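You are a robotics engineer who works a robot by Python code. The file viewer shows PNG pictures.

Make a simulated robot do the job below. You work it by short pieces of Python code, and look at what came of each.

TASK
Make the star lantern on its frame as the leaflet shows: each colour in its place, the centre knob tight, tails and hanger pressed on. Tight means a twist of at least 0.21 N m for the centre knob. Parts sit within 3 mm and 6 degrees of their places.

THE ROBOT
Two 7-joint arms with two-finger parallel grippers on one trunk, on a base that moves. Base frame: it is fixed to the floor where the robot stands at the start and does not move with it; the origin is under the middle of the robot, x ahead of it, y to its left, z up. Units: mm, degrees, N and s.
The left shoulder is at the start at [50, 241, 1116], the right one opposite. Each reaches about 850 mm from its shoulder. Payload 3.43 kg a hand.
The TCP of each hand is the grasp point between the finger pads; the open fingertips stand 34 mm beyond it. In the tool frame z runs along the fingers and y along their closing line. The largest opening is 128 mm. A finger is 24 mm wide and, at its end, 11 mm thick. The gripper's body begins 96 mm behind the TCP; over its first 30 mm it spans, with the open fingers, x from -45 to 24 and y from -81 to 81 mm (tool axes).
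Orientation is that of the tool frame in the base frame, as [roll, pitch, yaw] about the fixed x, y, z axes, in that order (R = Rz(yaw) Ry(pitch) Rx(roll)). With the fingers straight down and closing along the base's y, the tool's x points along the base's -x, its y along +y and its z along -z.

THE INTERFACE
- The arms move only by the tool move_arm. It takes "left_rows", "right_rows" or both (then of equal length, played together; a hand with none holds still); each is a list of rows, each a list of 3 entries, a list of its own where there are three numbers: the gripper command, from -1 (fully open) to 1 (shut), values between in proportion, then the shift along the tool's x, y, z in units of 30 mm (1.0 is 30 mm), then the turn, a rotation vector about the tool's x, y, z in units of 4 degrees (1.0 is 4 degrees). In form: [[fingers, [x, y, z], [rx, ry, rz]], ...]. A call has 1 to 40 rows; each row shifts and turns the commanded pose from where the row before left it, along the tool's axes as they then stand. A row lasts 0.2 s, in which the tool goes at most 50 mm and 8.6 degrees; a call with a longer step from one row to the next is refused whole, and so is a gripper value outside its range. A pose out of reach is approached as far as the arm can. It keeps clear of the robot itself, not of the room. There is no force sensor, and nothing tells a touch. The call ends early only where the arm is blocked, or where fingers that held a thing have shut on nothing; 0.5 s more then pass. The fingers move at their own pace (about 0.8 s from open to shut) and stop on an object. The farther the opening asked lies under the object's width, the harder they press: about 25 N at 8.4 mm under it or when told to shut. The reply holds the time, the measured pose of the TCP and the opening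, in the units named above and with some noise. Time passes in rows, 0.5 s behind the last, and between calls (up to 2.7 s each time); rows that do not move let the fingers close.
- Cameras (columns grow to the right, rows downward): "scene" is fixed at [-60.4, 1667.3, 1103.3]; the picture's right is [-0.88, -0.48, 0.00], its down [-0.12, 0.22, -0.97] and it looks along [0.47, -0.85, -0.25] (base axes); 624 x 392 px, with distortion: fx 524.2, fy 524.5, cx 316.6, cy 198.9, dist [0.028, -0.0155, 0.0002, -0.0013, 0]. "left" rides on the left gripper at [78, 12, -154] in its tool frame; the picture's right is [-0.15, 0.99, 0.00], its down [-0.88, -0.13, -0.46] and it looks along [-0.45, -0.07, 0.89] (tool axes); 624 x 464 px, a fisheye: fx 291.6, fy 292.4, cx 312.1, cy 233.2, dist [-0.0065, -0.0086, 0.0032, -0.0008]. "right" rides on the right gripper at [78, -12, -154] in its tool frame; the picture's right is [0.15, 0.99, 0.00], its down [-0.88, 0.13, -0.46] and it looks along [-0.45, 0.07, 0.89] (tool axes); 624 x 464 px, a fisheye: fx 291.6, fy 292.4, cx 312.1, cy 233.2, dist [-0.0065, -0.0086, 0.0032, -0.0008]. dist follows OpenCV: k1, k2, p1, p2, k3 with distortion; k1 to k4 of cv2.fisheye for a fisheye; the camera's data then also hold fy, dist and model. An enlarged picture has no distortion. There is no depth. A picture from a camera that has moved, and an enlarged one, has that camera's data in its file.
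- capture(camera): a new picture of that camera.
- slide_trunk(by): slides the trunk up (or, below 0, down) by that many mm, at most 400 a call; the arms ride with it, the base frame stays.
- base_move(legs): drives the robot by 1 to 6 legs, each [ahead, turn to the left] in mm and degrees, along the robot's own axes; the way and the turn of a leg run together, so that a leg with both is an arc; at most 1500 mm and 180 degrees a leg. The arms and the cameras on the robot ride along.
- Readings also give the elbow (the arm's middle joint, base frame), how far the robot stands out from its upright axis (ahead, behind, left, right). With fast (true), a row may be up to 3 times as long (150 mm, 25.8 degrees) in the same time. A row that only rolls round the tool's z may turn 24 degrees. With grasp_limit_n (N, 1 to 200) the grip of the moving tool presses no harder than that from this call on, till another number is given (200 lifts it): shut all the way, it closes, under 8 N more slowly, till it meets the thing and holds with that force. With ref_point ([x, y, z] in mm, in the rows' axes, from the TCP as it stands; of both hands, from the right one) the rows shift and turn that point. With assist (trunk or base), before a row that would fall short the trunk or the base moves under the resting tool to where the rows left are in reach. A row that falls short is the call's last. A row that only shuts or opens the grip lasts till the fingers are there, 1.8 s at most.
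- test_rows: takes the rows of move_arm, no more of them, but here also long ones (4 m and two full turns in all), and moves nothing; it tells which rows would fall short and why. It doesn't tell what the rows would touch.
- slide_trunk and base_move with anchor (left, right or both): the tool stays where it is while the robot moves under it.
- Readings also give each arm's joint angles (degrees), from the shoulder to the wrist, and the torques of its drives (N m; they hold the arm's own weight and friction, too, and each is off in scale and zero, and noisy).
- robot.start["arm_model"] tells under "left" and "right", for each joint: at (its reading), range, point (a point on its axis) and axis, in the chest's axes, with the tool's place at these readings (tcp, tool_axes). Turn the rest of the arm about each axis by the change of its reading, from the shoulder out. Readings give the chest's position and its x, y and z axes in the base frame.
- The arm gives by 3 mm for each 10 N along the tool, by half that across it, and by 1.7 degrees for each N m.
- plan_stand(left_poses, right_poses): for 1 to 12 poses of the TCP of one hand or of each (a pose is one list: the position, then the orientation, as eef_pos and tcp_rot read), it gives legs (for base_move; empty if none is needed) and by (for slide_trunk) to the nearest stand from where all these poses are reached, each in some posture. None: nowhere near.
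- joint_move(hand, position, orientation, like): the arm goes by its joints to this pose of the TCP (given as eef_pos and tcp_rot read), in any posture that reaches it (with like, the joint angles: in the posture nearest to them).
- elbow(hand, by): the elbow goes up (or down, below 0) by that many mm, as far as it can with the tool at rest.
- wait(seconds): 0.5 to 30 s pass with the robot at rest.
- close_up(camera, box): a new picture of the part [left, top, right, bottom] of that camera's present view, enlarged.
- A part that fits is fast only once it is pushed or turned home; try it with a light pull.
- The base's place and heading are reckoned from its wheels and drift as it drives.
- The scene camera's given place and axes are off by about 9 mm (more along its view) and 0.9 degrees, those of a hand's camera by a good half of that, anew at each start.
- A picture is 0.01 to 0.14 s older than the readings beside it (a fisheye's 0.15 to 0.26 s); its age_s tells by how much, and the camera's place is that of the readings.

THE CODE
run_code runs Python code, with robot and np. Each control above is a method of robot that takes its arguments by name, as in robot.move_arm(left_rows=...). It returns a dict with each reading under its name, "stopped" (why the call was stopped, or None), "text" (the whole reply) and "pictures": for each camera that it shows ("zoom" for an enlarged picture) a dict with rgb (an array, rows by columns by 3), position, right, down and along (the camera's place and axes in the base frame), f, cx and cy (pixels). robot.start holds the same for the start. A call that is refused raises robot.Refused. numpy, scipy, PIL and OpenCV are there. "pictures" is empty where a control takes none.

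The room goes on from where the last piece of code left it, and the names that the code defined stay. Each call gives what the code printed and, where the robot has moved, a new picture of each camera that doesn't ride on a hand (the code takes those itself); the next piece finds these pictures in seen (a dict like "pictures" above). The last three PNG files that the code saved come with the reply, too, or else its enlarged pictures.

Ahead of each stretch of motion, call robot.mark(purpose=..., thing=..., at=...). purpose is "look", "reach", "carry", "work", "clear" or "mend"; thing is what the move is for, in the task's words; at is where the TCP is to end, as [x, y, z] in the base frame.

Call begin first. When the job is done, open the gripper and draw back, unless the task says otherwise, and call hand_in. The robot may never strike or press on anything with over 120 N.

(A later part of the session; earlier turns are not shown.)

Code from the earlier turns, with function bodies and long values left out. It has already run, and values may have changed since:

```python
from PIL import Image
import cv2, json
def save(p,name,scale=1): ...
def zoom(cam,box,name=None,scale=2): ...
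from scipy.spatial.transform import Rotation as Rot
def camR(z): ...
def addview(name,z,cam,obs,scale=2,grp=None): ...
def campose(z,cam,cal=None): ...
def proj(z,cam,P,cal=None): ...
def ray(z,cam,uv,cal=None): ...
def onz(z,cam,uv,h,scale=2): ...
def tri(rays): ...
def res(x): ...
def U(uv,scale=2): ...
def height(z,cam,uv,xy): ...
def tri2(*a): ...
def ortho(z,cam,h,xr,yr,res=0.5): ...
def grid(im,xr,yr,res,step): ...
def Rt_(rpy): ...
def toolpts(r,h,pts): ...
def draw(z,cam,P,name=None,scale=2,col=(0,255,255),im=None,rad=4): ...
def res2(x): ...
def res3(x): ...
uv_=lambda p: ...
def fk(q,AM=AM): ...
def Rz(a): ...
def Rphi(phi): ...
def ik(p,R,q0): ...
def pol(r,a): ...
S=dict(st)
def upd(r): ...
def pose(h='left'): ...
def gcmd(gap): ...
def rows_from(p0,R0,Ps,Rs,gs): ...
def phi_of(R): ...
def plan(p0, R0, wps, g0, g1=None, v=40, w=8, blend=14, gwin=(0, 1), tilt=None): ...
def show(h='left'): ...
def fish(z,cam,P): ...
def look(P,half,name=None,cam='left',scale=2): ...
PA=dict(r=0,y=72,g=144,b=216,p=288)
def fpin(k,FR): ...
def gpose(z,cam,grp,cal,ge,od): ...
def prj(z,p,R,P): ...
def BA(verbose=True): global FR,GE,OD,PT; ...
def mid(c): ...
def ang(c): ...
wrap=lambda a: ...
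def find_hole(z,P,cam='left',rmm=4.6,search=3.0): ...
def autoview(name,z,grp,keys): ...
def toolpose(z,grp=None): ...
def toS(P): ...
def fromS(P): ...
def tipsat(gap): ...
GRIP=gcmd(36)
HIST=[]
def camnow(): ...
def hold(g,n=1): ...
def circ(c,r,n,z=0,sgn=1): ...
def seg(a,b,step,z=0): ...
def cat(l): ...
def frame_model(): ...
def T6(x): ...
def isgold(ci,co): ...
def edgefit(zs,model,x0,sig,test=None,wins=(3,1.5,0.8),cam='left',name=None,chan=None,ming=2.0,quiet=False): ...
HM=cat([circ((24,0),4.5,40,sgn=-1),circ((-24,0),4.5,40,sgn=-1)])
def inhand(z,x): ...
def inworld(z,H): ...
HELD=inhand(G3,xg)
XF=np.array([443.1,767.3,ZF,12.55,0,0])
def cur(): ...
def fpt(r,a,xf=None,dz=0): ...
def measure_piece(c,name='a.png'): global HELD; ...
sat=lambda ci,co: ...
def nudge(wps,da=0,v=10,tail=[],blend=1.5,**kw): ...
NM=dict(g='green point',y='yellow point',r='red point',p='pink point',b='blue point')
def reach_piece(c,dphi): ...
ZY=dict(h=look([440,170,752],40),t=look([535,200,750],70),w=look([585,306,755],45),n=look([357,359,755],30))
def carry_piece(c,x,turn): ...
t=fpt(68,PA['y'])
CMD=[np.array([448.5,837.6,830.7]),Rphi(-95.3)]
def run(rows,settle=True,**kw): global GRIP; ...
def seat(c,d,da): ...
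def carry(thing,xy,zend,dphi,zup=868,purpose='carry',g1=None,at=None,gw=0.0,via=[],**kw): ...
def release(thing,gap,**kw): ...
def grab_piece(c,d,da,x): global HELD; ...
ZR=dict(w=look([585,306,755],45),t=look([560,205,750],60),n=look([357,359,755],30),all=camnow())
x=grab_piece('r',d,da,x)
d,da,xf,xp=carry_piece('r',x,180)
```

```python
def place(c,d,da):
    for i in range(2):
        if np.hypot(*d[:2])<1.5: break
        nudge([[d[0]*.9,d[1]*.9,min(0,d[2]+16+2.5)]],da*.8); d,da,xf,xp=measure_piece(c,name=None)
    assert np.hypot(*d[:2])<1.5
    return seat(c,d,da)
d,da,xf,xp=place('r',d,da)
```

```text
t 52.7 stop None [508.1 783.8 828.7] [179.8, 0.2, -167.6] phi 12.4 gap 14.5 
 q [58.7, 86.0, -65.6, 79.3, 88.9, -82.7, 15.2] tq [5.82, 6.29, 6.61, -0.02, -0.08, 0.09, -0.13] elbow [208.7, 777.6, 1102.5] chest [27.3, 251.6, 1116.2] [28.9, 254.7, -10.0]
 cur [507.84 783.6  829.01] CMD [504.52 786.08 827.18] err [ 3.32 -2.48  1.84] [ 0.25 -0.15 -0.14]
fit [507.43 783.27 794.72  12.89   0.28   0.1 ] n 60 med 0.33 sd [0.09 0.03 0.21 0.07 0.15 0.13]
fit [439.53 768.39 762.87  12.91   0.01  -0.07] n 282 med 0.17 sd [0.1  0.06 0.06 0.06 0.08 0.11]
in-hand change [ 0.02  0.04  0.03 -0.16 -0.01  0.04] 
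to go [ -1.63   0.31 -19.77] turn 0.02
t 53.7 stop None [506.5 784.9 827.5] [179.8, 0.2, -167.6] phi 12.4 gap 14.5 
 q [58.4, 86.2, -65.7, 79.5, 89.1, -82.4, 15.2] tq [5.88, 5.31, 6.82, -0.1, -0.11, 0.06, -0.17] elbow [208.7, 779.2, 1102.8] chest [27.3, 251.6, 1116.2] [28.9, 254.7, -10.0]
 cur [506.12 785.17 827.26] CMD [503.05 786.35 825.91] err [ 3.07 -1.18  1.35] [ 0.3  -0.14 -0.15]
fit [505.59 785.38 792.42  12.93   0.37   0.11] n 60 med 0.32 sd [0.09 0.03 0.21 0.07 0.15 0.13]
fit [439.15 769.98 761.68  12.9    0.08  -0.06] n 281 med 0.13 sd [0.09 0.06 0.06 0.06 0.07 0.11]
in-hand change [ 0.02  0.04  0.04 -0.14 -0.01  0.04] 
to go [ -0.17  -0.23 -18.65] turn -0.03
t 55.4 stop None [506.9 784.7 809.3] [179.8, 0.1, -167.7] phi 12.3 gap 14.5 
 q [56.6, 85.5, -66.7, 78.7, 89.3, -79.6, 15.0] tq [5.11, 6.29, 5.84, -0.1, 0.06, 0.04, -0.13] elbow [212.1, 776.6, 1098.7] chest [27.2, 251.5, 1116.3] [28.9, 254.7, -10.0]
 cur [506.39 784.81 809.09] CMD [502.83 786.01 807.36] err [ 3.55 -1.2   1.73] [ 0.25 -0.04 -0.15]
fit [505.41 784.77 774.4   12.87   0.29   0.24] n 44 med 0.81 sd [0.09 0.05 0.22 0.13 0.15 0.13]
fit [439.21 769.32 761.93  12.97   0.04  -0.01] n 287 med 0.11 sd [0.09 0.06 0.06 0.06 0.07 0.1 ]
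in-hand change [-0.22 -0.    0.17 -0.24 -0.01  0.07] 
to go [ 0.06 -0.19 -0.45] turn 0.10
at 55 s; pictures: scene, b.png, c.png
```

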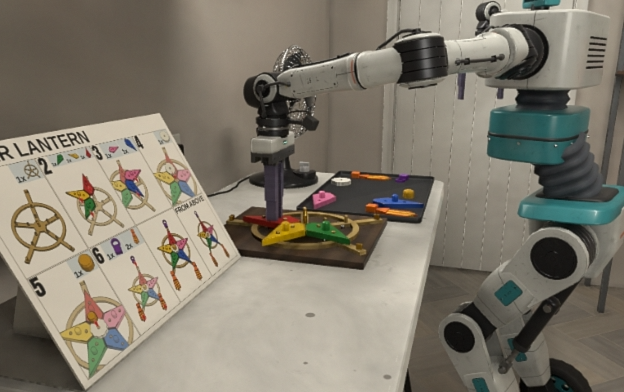

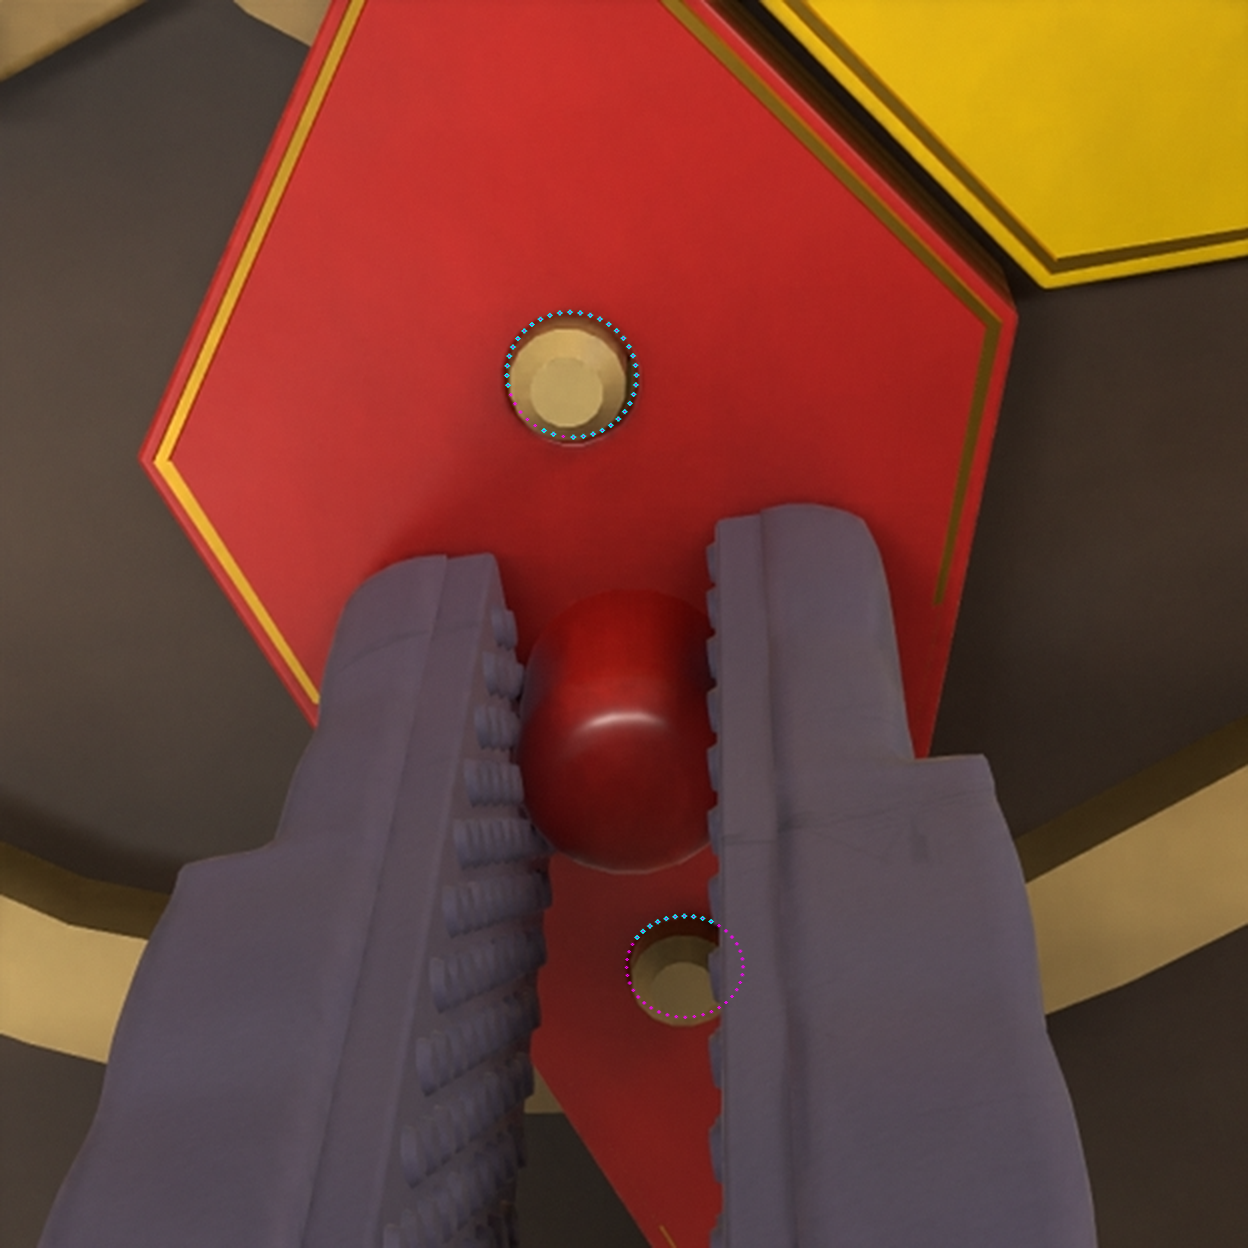

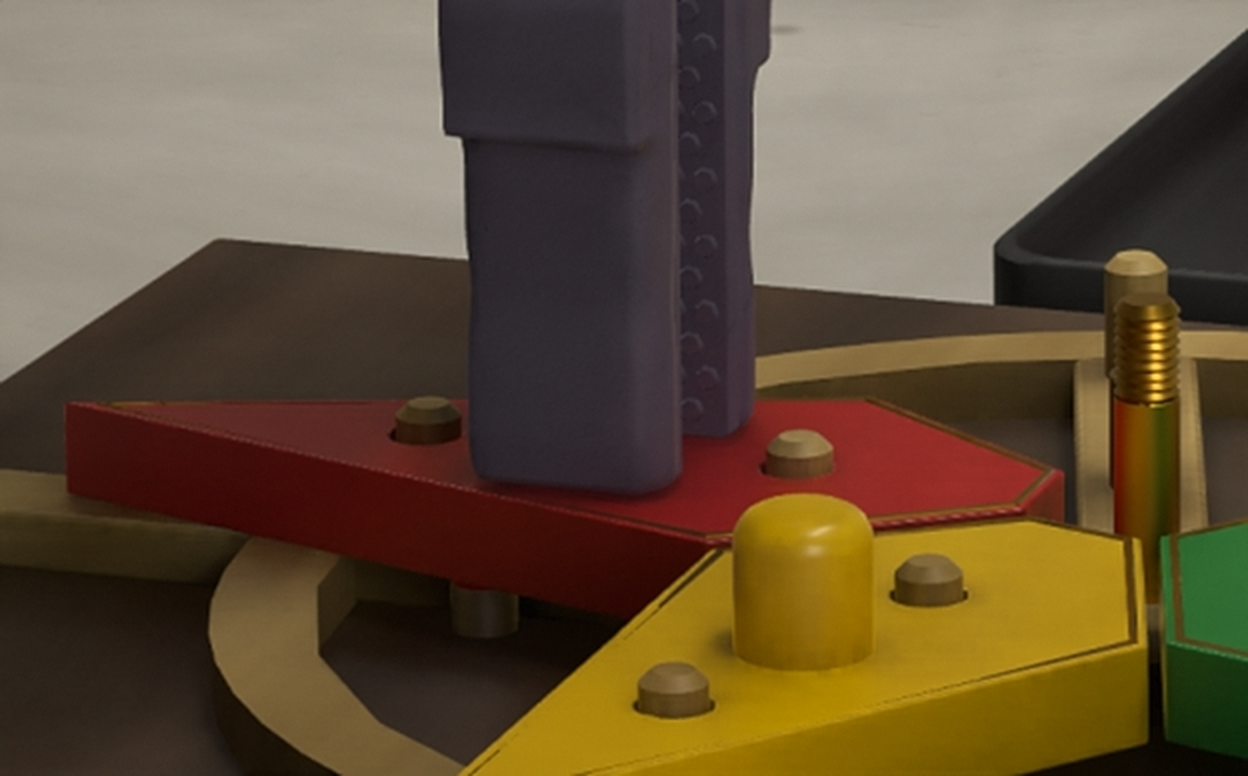

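```python
XF[:4]=[439.3,769.3,762.2,12.9]
release(NM['r'],36)
d,da,x=reach_piece('p',ang('p')-phi_of(cur()[1]))
ZPk=dict(all=camnow()); save(ZPk['all'],'pk.png',2)
x=grab_piece('p',d,da,x)
d,da,xf,xp=carry_piece('p',x,-162)
```

```text
t 56.2 stop None [506.5 785.2 809.2] [179.8, 0.1, -167.6] phi 12.4 gap 35.3 
 q [56.6, 85.5, -66.8, 78.6, 89.3, -79.6, 14.9] tq [5.13, 4.78, 5.66, 0.42, 0.19, 0.15, -0.12] elbow [212.0, 775.5, 1099.4] chest [27.1, 251.5, 1116.2] [28.9, 254.7, -10.0]
 cur [506.   785.29 808.92] CMD [502.83 786.01 807.36] err [ 3.17 -0.72  1.56] [ 0.26 -0.03 -0.09]
rows 15
t 60.1 stop None [537.2 517.5 809.3] [-180.0, 0.2, -77.8] phi 102.2 gap 35.6 
 q [64.3, 61.8, -69.4, 99.2, 77.9, -89.7, 147.3] tq [9.96, 2.78, 6.93, 1.29, -0.09, 0.1, -0.16] elbow [311.4, 713.7, 1052.2] chest [27.3, 251.6, 1116.5] [28.9, 254.7, -10.0]
 cur [536.42 517.22 809.29] CMD [536.82 519.12 808.  ] err [-0.4  -1.9   1.29] [ 0.16  0.11 -0.37]
fit [534.79 519.29 755.42 102.78  -0.    -0.  ] n 80 med 0.16 sd [0.03 0.14 0.34 0.07 0.19 0.2 ]
to go [ -0.85   2.35 -17.56] 0.5056777361586313
t 61.8 stop None [535.3 521.1 790.3] [-180.0, -0.3, -77.3] phi 102.7 gap 14.1 
 q [62.0, 62.3, -69.8, 98.7, 76.9, -86.7, 147.0] tq [9.83, 2.52, 6.98, 1.27, -0.07, 0.15, -0.13] elbow [309.5, 716.5, 1046.3] chest [27.3, 251.6, 1116.5] [28.9, 254.7, -10.0]
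 cur [534.92 521.34 790.55] CMD [536.   521.43 790.43] err [-1.09 -0.1   0.12] [-0.17  0.14 -0.39]
fit [534.94 520.31 755.51 102.77   0.01  -0.  ] n 68 med 0.17 sd [0.03 0.11 0.28 0.08 0.14 0.15]
[ 1.14 -0.16 35.3 ]
dphi -161.86518766481186
rows 24
t 67.5 stop None [474.2 708.4 829.6] [179.8, 0.0, 120.8] phi -59.2 gap 14.1 
 q [58.1, 90.8, -67.6, 99.4, 88.7, -80.6, -40.4] tq [4.52, 5.49, 6.72, -0.11, -0.09, 0.14, -0.11] elbow [186.3, 785.0, 1116.0] chest [27.3, 251.6, 1116.0] [28.9, 254.7, -10.0]
 cur [474.16 707.79 829.87] CMD [474.94 710.05 830.  ] err [-0.78 -2.26 -0.13] [ 0.09 -0.13  0.01]
fit [473.41 708.12 794.95 -59.19  -0.22  -0.18] n 68 med 0.25 sd [0.04 0.08 0.21 0.06 0.13 0.14]
fit [440.66 768.56 762.64  12.32  -0.14  -0.13] n 243 med 0.17 sd [0.12 0.08 0.07 0.03 0.1  0.13]
in-hand change [-0.05 -0.03  0.11 -0.14 -0.02  0.  ] 
to go [  1.55   1.78 -20.08] turn -0.49
at 68 s; pictures: scene, b.png, a.png, c.png
```

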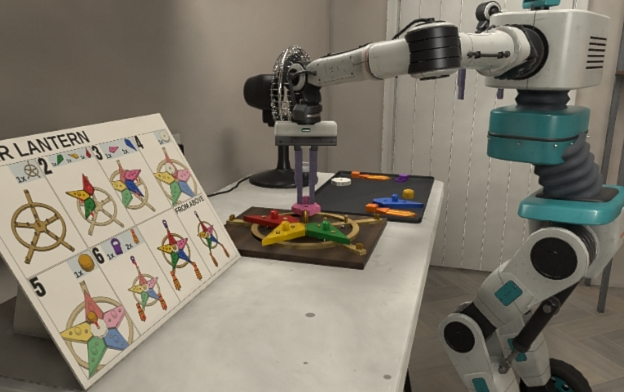

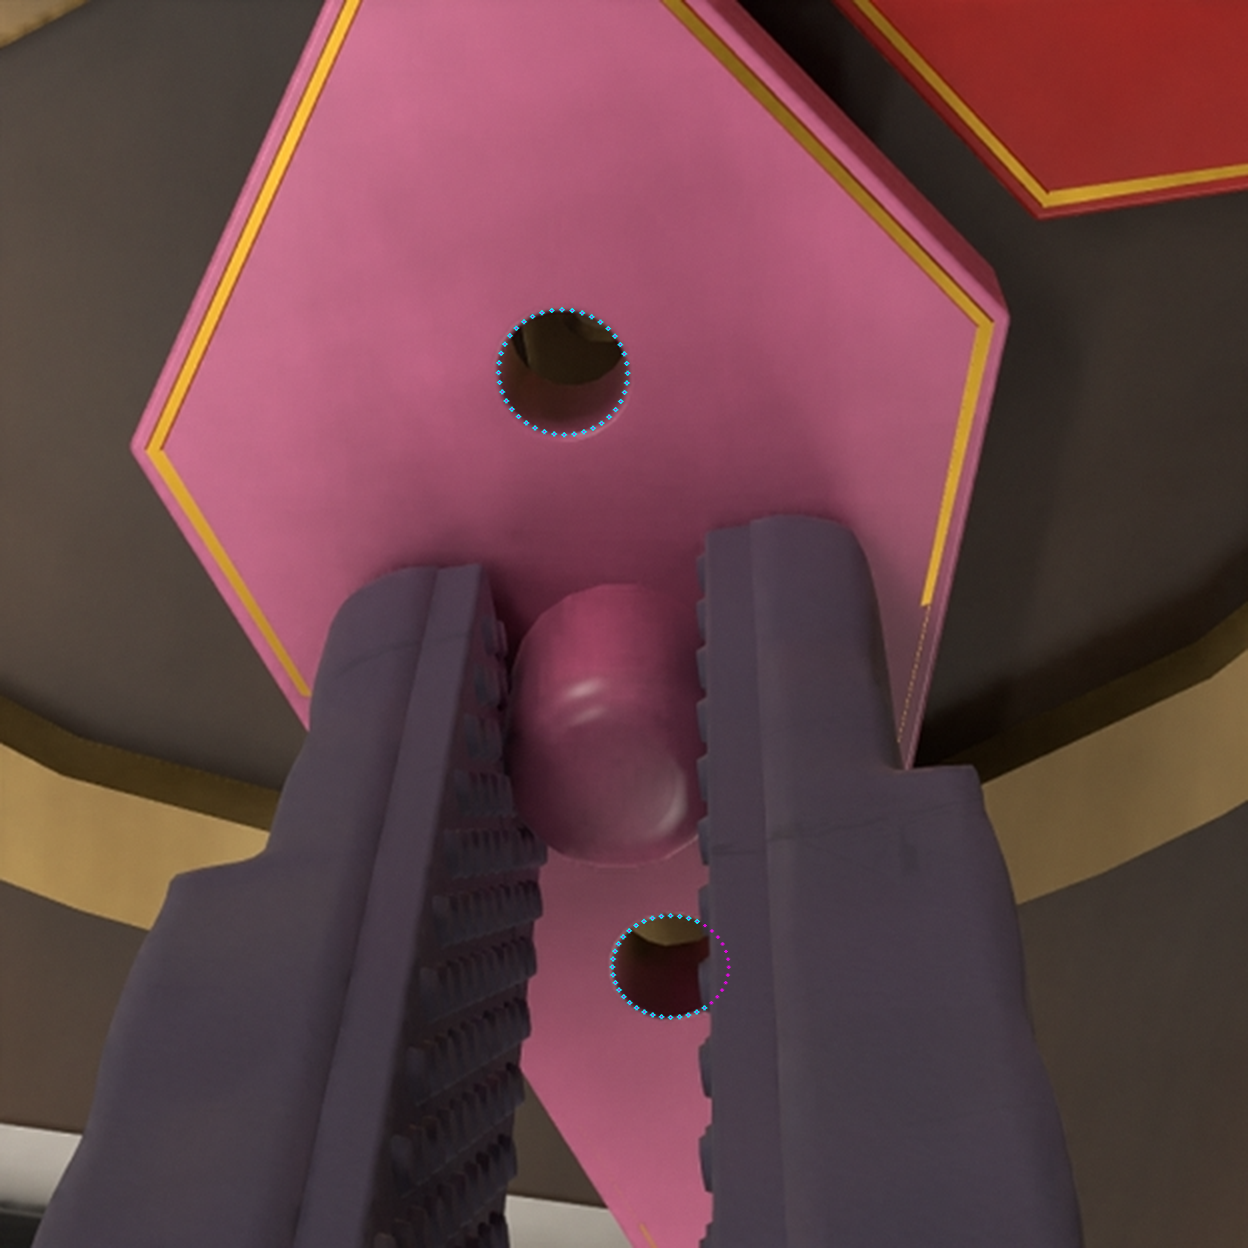

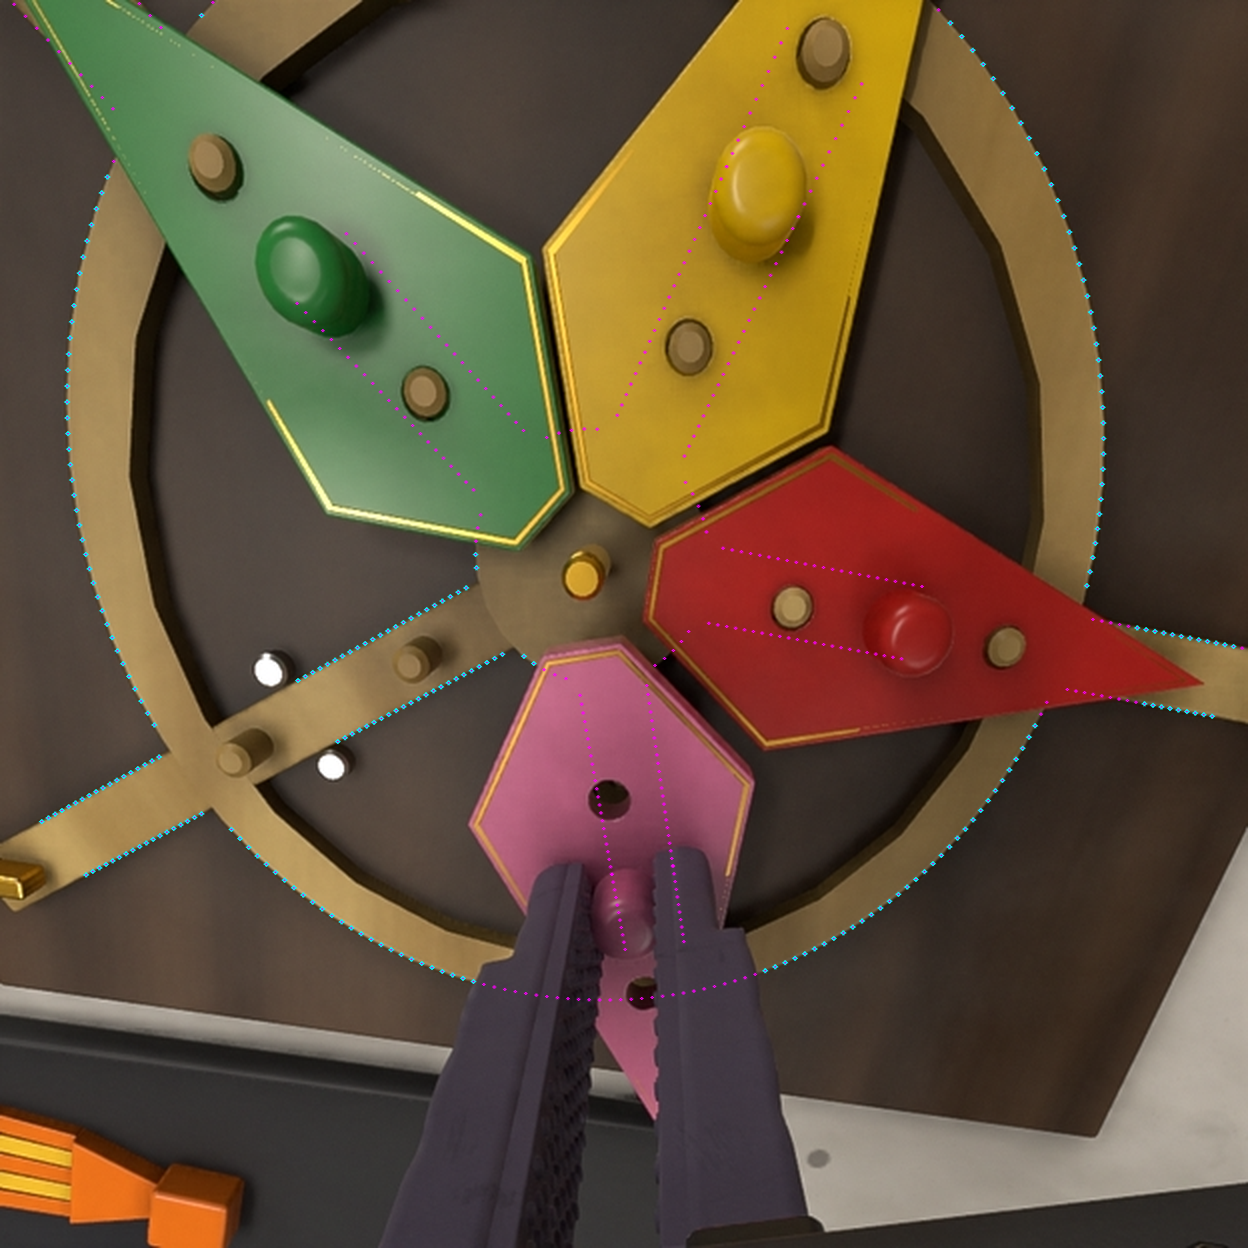

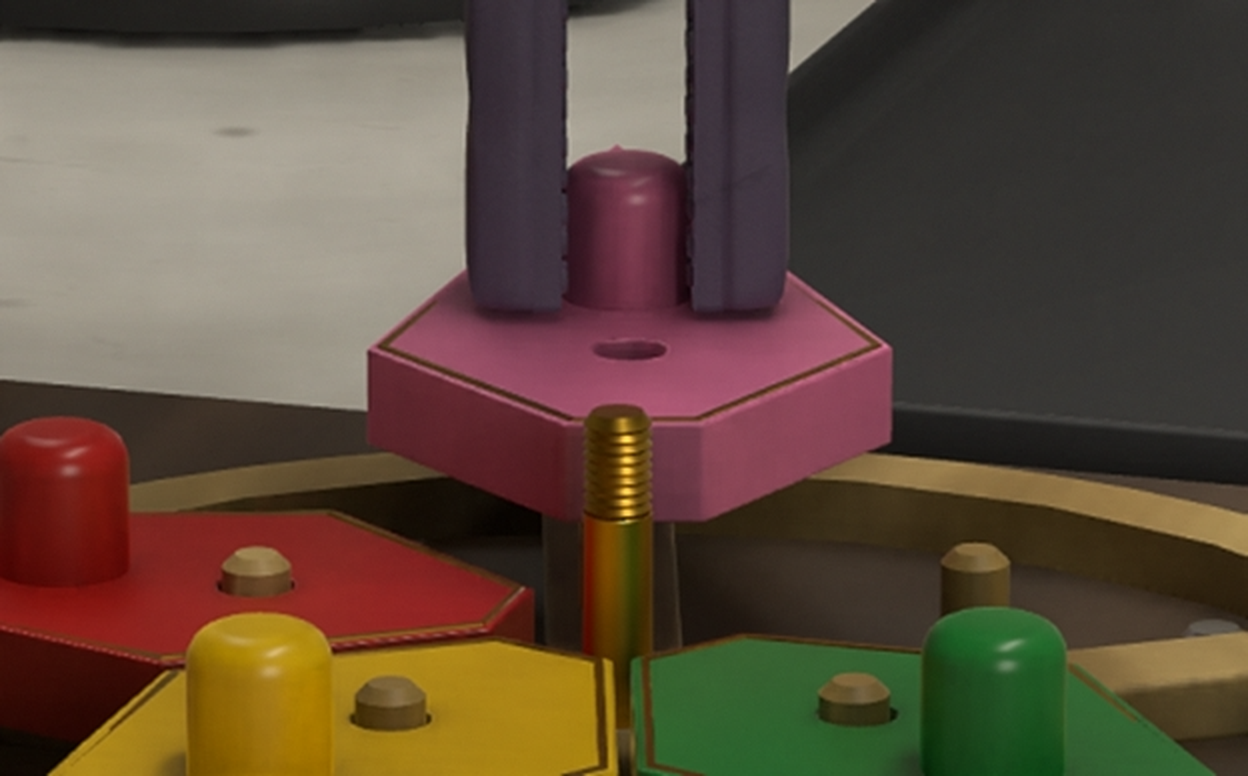

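```python
def place(c,d,da):
    for i in range(2):
        if np.hypot(*d[:2])<1.8: break
        nudge([[d[0],d[1],min(0,d[2]+16+2.5)]],da); d,da,xf,xp=measure_piece(c,name=None)
    assert np.hypot(*d[:2])<1.8
    return seat(c,d,da)
d,da,xf,xp=place('p',d,da)
```

```text
t 68.6 stop None [475.5 710.2 827.3] [179.9, -0.2, 120.6] phi -59.4 gap 14.1 
 q [58.0, 90.6, -67.6, 98.9, 88.7, -80.5, -41.2] tq [5.17, 6.1, 6.8, 0.09, -0.11, 0.07, -0.15] elbow [184.8, 783.1, 1117.4] chest [27.3, 251.6, 1116.0] [28.9, 254.7, -10.0]
 cur [475.75 710.25 827.4 ] CMD [476.49 711.82 828.41] err [-0.74 -1.58 -1.01] [ 0.16 -0.03  0.26]
fit [475.28 711.24 792.32 -59.45  -0.2   -0.16] n 68 med 0.25 sd [0.04 0.08 0.2  0.07 0.13 0.14]
fit [440.56 769.49 761.43  12.9   -0.12  -0.13] n 242 med 0.12 sd [0.12 0.08 0.07 0.04 0.1  0.13]
in-hand change [-0.04 -0.03  0.12 -0.13 -0.02  0.  ] 
to go [  0.17  -0.07 -18.69] turn 0.36
t 70.4 stop None [475.9 709.5 810.6] [179.9, 0.0, 121.1] phi -58.9 gap 14.1 
 q [56.3, 90.0, -68.9, 98.1, 88.0, -77.5, -40.7] tq [5.21, 6.0, 6.59, -0.01, -0.15, 0.04, -0.14] elbow [190.6, 781.4, 1110.1] chest [27.3, 251.6, 1116.0] [28.9, 254.7, -10.0]
 cur [475.44 709.65 810.94] CMD [476.64 711.72 809.82] err [-1.21 -2.07  1.12] [ 0.08 -0.07  0.44]
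fit [474.22 710.75 776.01 -58.9   -0.16  -0.12] n 43 med 0.39 sd [0.04 0.08 0.22 0.08 0.14 0.15]
fit [439.47 768.64 763.51  12.93  -0.14  -0.12] n 244 med 0.14 sd [0.13 0.08 0.07 0.04 0.1  0.12]
in-hand change [-0.06 -0.02  0.03 -0.14  0.02  0.02] 
to go [ 0.18 -0.42 -0.3 ] turn -0.17
at 70 s; pictures: scene, b.png, c.png
```

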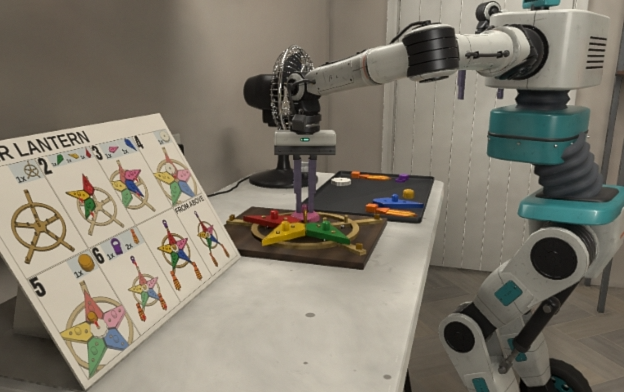

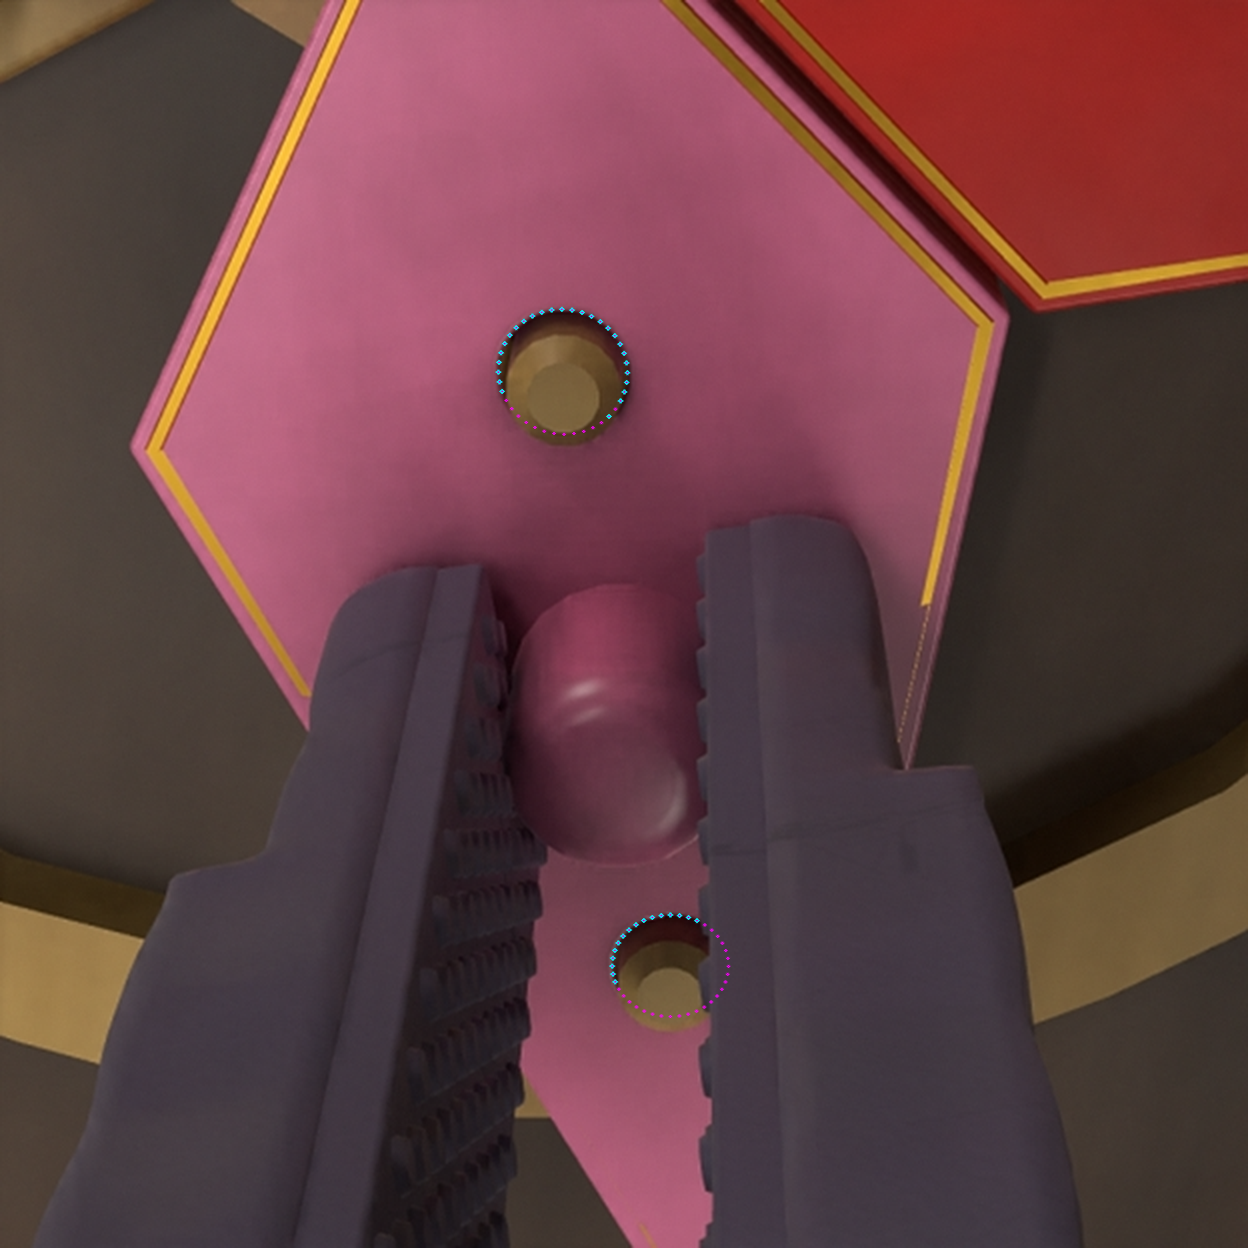

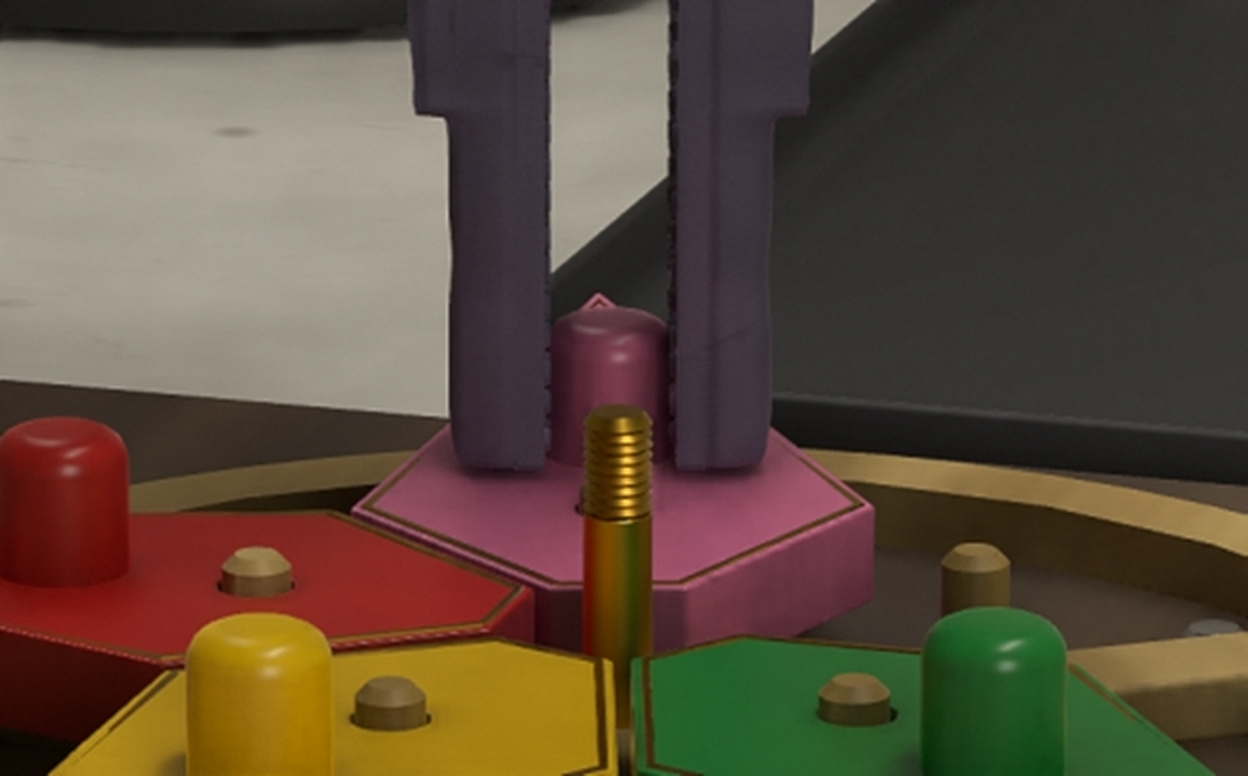

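```python
XF[:4]=[439.8,769.2,762.2,12.9]
release(NM['p'],36)
d,da,x=reach_piece('b',ang('b')+180-phi_of(cur()[1]))
ZB=dict(all=camnow(),n=look([357,359,755],30),t=look([365,530,752],70))
x=grab_piece('b',d,da,x)
d,da,xf,xp=carry_piece('b',x,36)
```

```text
t 71.2 stop None [475.9 709.5 810.6] [179.9, 0.0, 121.1] phi -58.9 gap 35.5 
 q [56.3, 90.0, -68.9, 98.1, 88.0, -77.5, -40.7] tq [4.88, 5.87, 6.82, 0.25, -0.1, 0.06, -0.14] elbow [190.6, 781.4, 1110.1] chest [27.3, 251.6, 1116.0] [28.9, 254.7, -10.0]
 cur [475.44 709.66 810.94] CMD [476.64 711.72 809.82] err [-1.21 -2.06  1.12] [ 0.08 -0.07  0.44]
rows 13
t 74.7 stop None [358.8 459.7 807.4] [179.9, 0.0, -167.9] phi 12.1 gap 35.5 
 q [59.5, 71.2, -74.9, 138.7, 73.2, -88.2, 88.6] tq [5.69, 2.74, 4.98, 1.64, -0.09, 0.11, -0.21] elbow [274.1, 744.9, 1058.9] chest [27.3, 252.2, 1114.9] [28.9, 254.7, -10.0]
 cur [358.4  459.35 807.6 ] CMD [360.63 458.72 808.  ] err [-2.24  0.63 -0.4 ] [ 0.11  0.02 -0.43]
fit [ 357.23  458.48  756.08 -167.14    0.01   -0.03] n 80 med 0.28 sd [0.13 0.03 0.34 0.07 0.2  0.19]
to go [ -0.76  -0.51 -15.41] 0.696529150032859
t 76.4 stop None [359.5 458.8 790.4] [-179.8, 0.1, -166.9] phi 13.1 gap 14.3 
 q [57.1, 71.0, -76.3, 137.8, 69.9, -85.8, 89.3] tq [5.8, 2.45, 4.96, 1.71, -0.09, 0.07, -0.17] elbow [270.3, 744.4, 1052.0] chest [27.3, 252.2, 1114.9] [28.9, 254.7, -10.0]
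 cur [359.21 458.77 790.42] CMD [359.88 458.16 792.59] err [-0.67  0.6  -2.16] [-0.03 -0.12 -0.09]
fit [ 358.79  458.29  755.48 -167.61   -0.      0.02] n 68 med 0.19 sd [0.13 0.03 0.32 0.08 0.15 0.14]
[ 0.29 -0.3  34.97]
dphi 36.51119531026984
rows 11
t 79.6 stop None [395.6 719.1 829.6] [179.6, 0.1, -130.5] phi 49.5 gap 14.3 
 q [61.4, 105.6, -77.1, 113.2, 90.9, -73.8, 67.7] tq [1.81, 5.19, 6.32, -0.38, -0.02, 0.05, -0.13] elbow [119.5, 790.3, 1149.7] chest [27.3, 252.2, 1115.4] [28.9, 254.7, -10.0]
 cur [396.07 719.3  829.96] CMD [395.06 718.37 829.67] err [1.01 0.93 0.3 ] [ 0.31  0.18 -0.09]
fit [ 396.33  719.39  795.39 -130.69    0.27    0.35] n 68 med 0.38 sd [0.07 0.06 0.21 0.06 0.14 0.14]
fit [441.04 767.26 762.67  12.91   0.09  -0.13] n 181 med 0.10 sd [0.06 0.06 0.1  0.03 0.1  0.08]
in-hand change [-0.18  0.14  0.03  0.49 -0.04  0.03] 
to go [ -0.02  -3.4  -20.9 ] turn -0.41
at 80 s; pictures: scene, b.png, a.png, c.png
```

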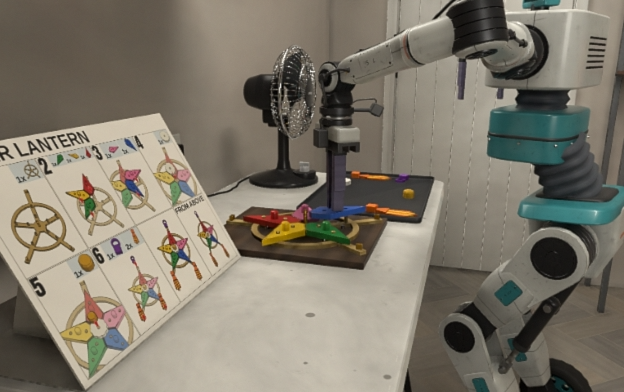

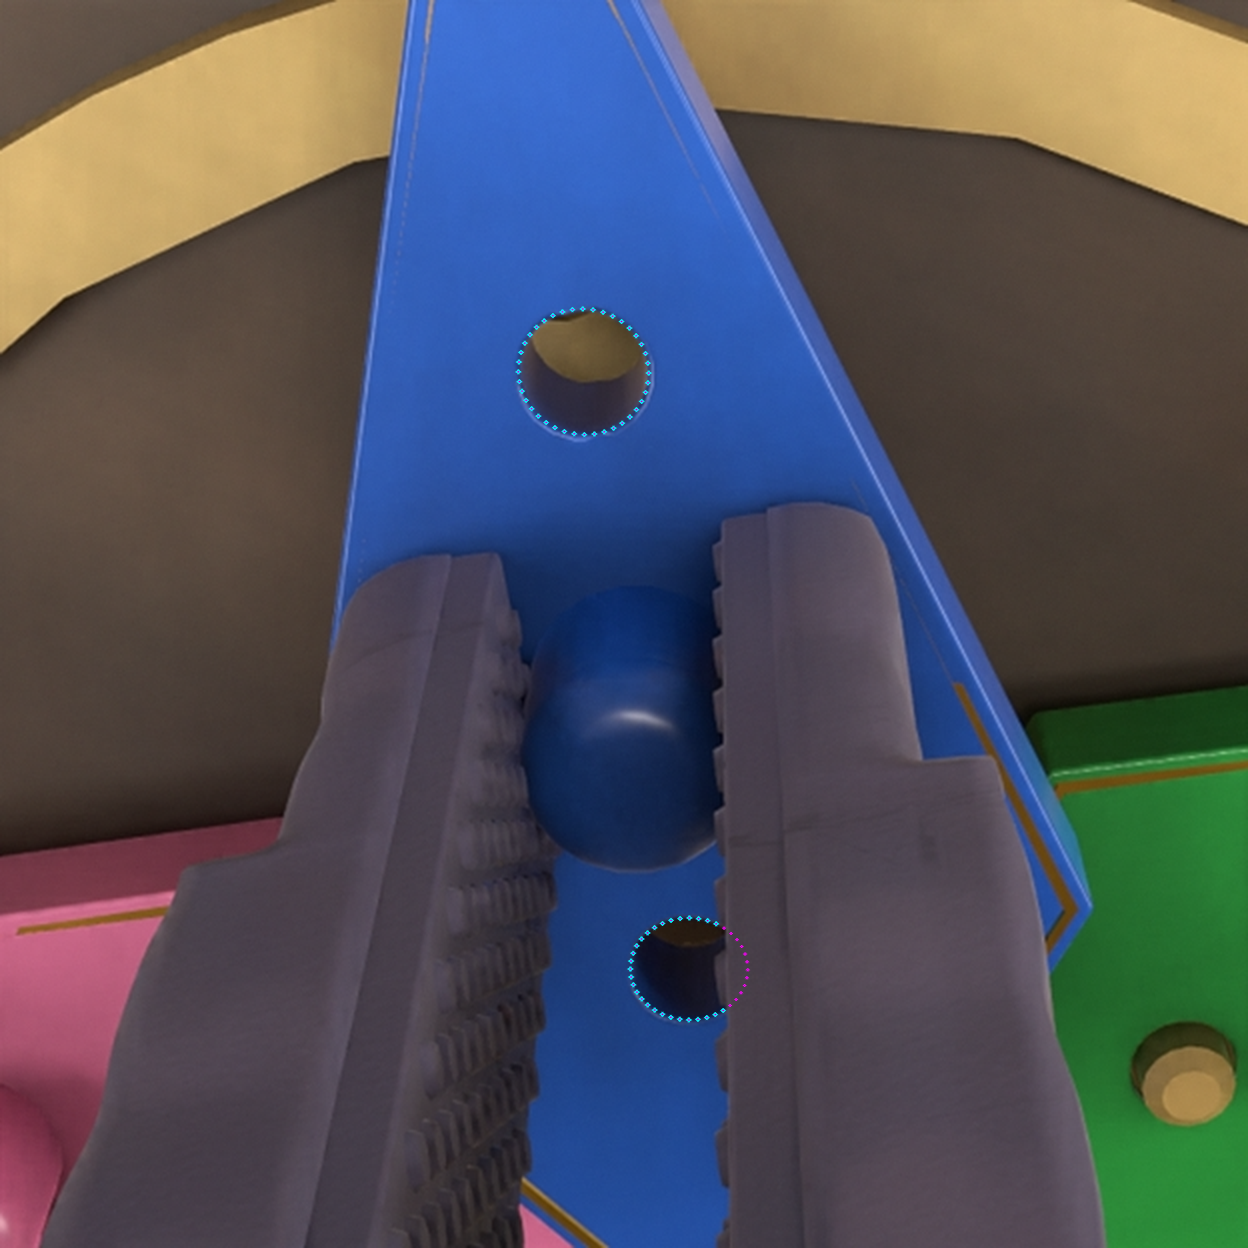

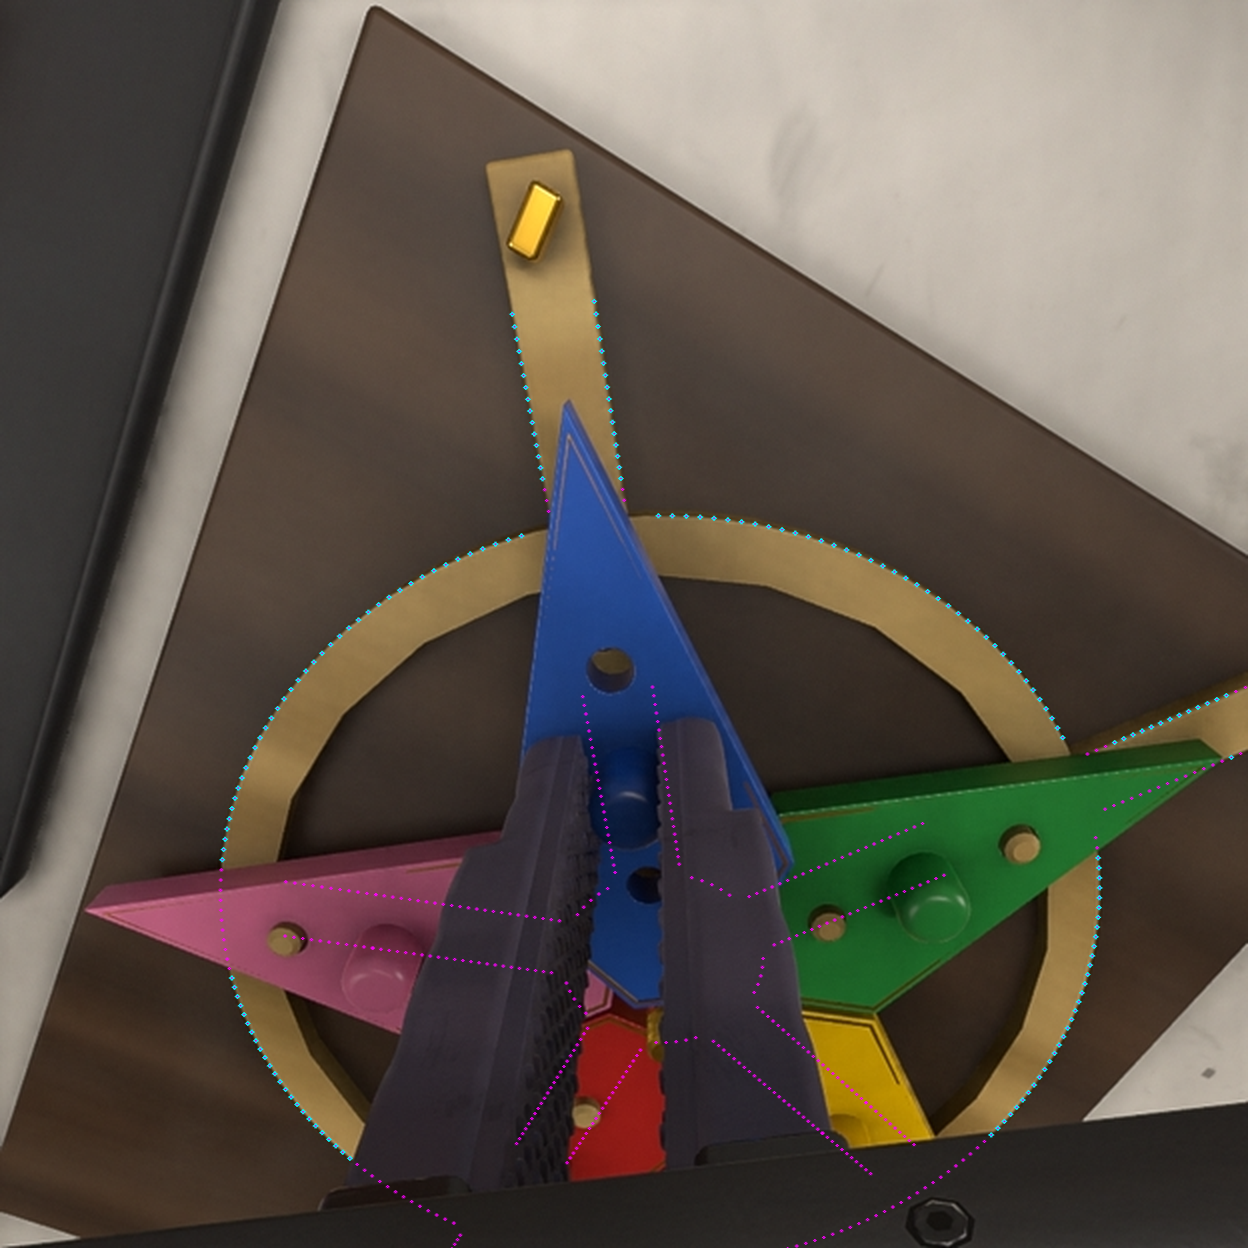

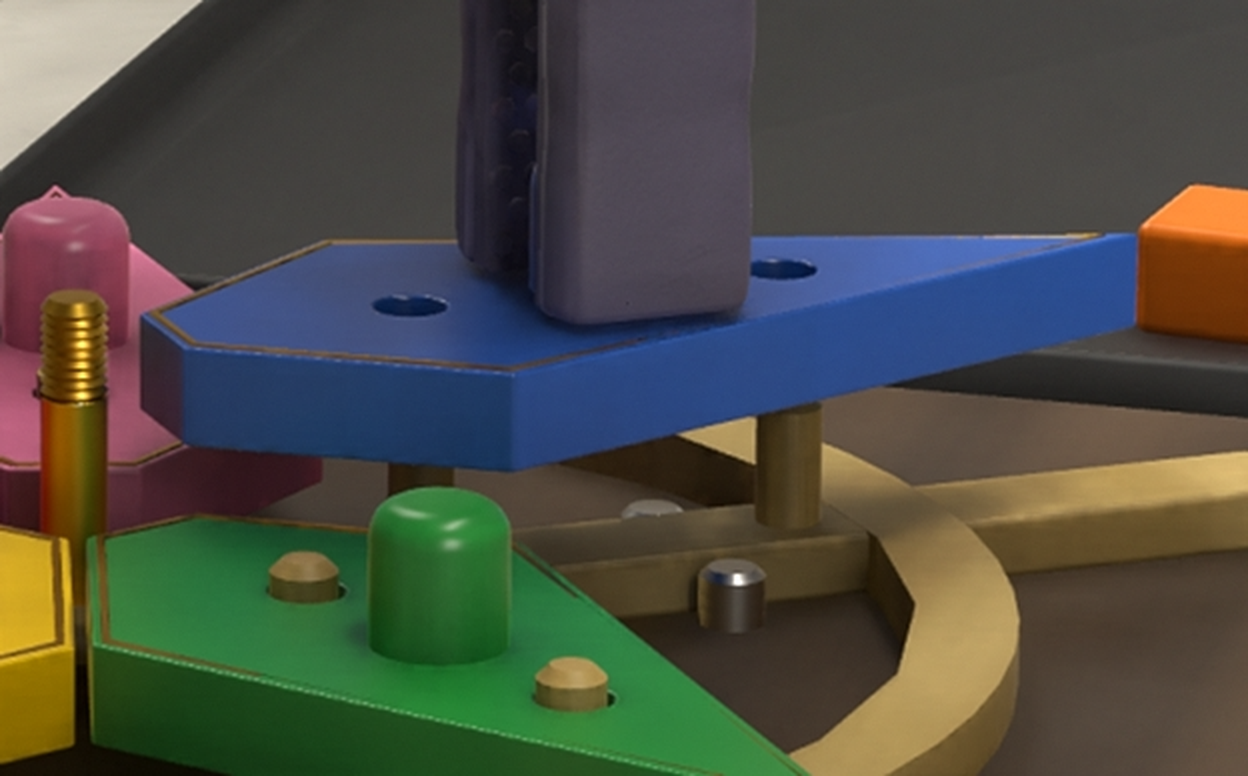

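```python
d,da,xf,xp=place('b',d,da)
def ov(z,c,h,half,res=0.125,cam='left',step=10):
    xr,yr=(c[0]-half,c[0]+half),(c[1]-half,c[1]+half); im=ortho(z,cam,h,xr,yr,res); return cv2.addWeighted(im,.6,grid(im,xr,yr,res,step),.4,0)
Image.fromarray(np.vstack([np.hstack([ov(ZR['w'],(585,308),755.2,40),ov(ZY['h'],(440,172),759,40)]),np.hstack([ov(ZB['n'],(357,359),757,40),ov(ZR['n'],(357,359),757,40)])])).save('a.png')
```

```text
t 80.8 stop None [397.1 717.7 826.8] [179.9, 0.1, -130.7] phi 49.3 gap 14.3 
 q [61.2, 105.4, -77.3, 113.4, 90.8, -73.1, 67.9] tq [2.04, 4.6, 6.26, -0.29, -0.04, 0.06, -0.16] elbow [116.7, 787.1, 1148.5] chest [27.3, 252.2, 1115.4] [28.9, 254.7, -10.0]
 cur [396.33 717.44 827.16] CMD [395.05 714.96 827.29] err [ 1.29  2.48 -0.13] [ 0.1  -0.03 -0.03]
fit [ 395.49  716.94  792.54 -131.17    0.05    0.16] n 68 med 0.35 sd [0.07 0.06 0.2  0.06 0.14 0.14]
fit [439.51 768.1  762.55  12.76   0.1   -0.11] n 173 med 0.11 sd [0.06 0.06 0.11 0.03 0.1  0.08]
in-hand change [-0.16  0.13 -0.    0.48 -0.04  0.02] 
to go [ -0.83   0.   -18.17] turn -0.07
t 82.8 stop None [394.5 715.8 809.9] [-179.9, 0.4, -130.8] phi 49.2 gap 14.3 
 q [59.8, 104.7, -79.3, 113.3, 89.2, -69.8, 68.6] tq [1.22, 4.59, 5.34, 0.78, 0.51, -0.2, -0.16] elbow [123.3, 789.4, 1149.7] chest [27.4, 252.3, 1115.4] [28.9, 254.7, -10.0]
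 cur [394.5  715.82 809.97] CMD [394.2  714.95 809.22] err [0.31 0.88 0.74] [ 0.17 -0.29  0.05]
fit [ 394.66  715.55  774.97 -131.26    0.07   -0.01] n 44 med 0.47 sd [0.08 0.06 0.22 0.07 0.14 0.14]
fit [439.39 767.41 762.15  12.75   0.05  -0.11] n 165 med 0.10 sd [0.06 0.06 0.11 0.03 0.11 0.08]
in-hand change [-0.03  0.06 -0.09  0.27 -0.07  0.02] 
to go [-0.12  0.72 -0.96] turn 0.01
at 83 s; pictures: scene, b.png, c.png, a.png
```

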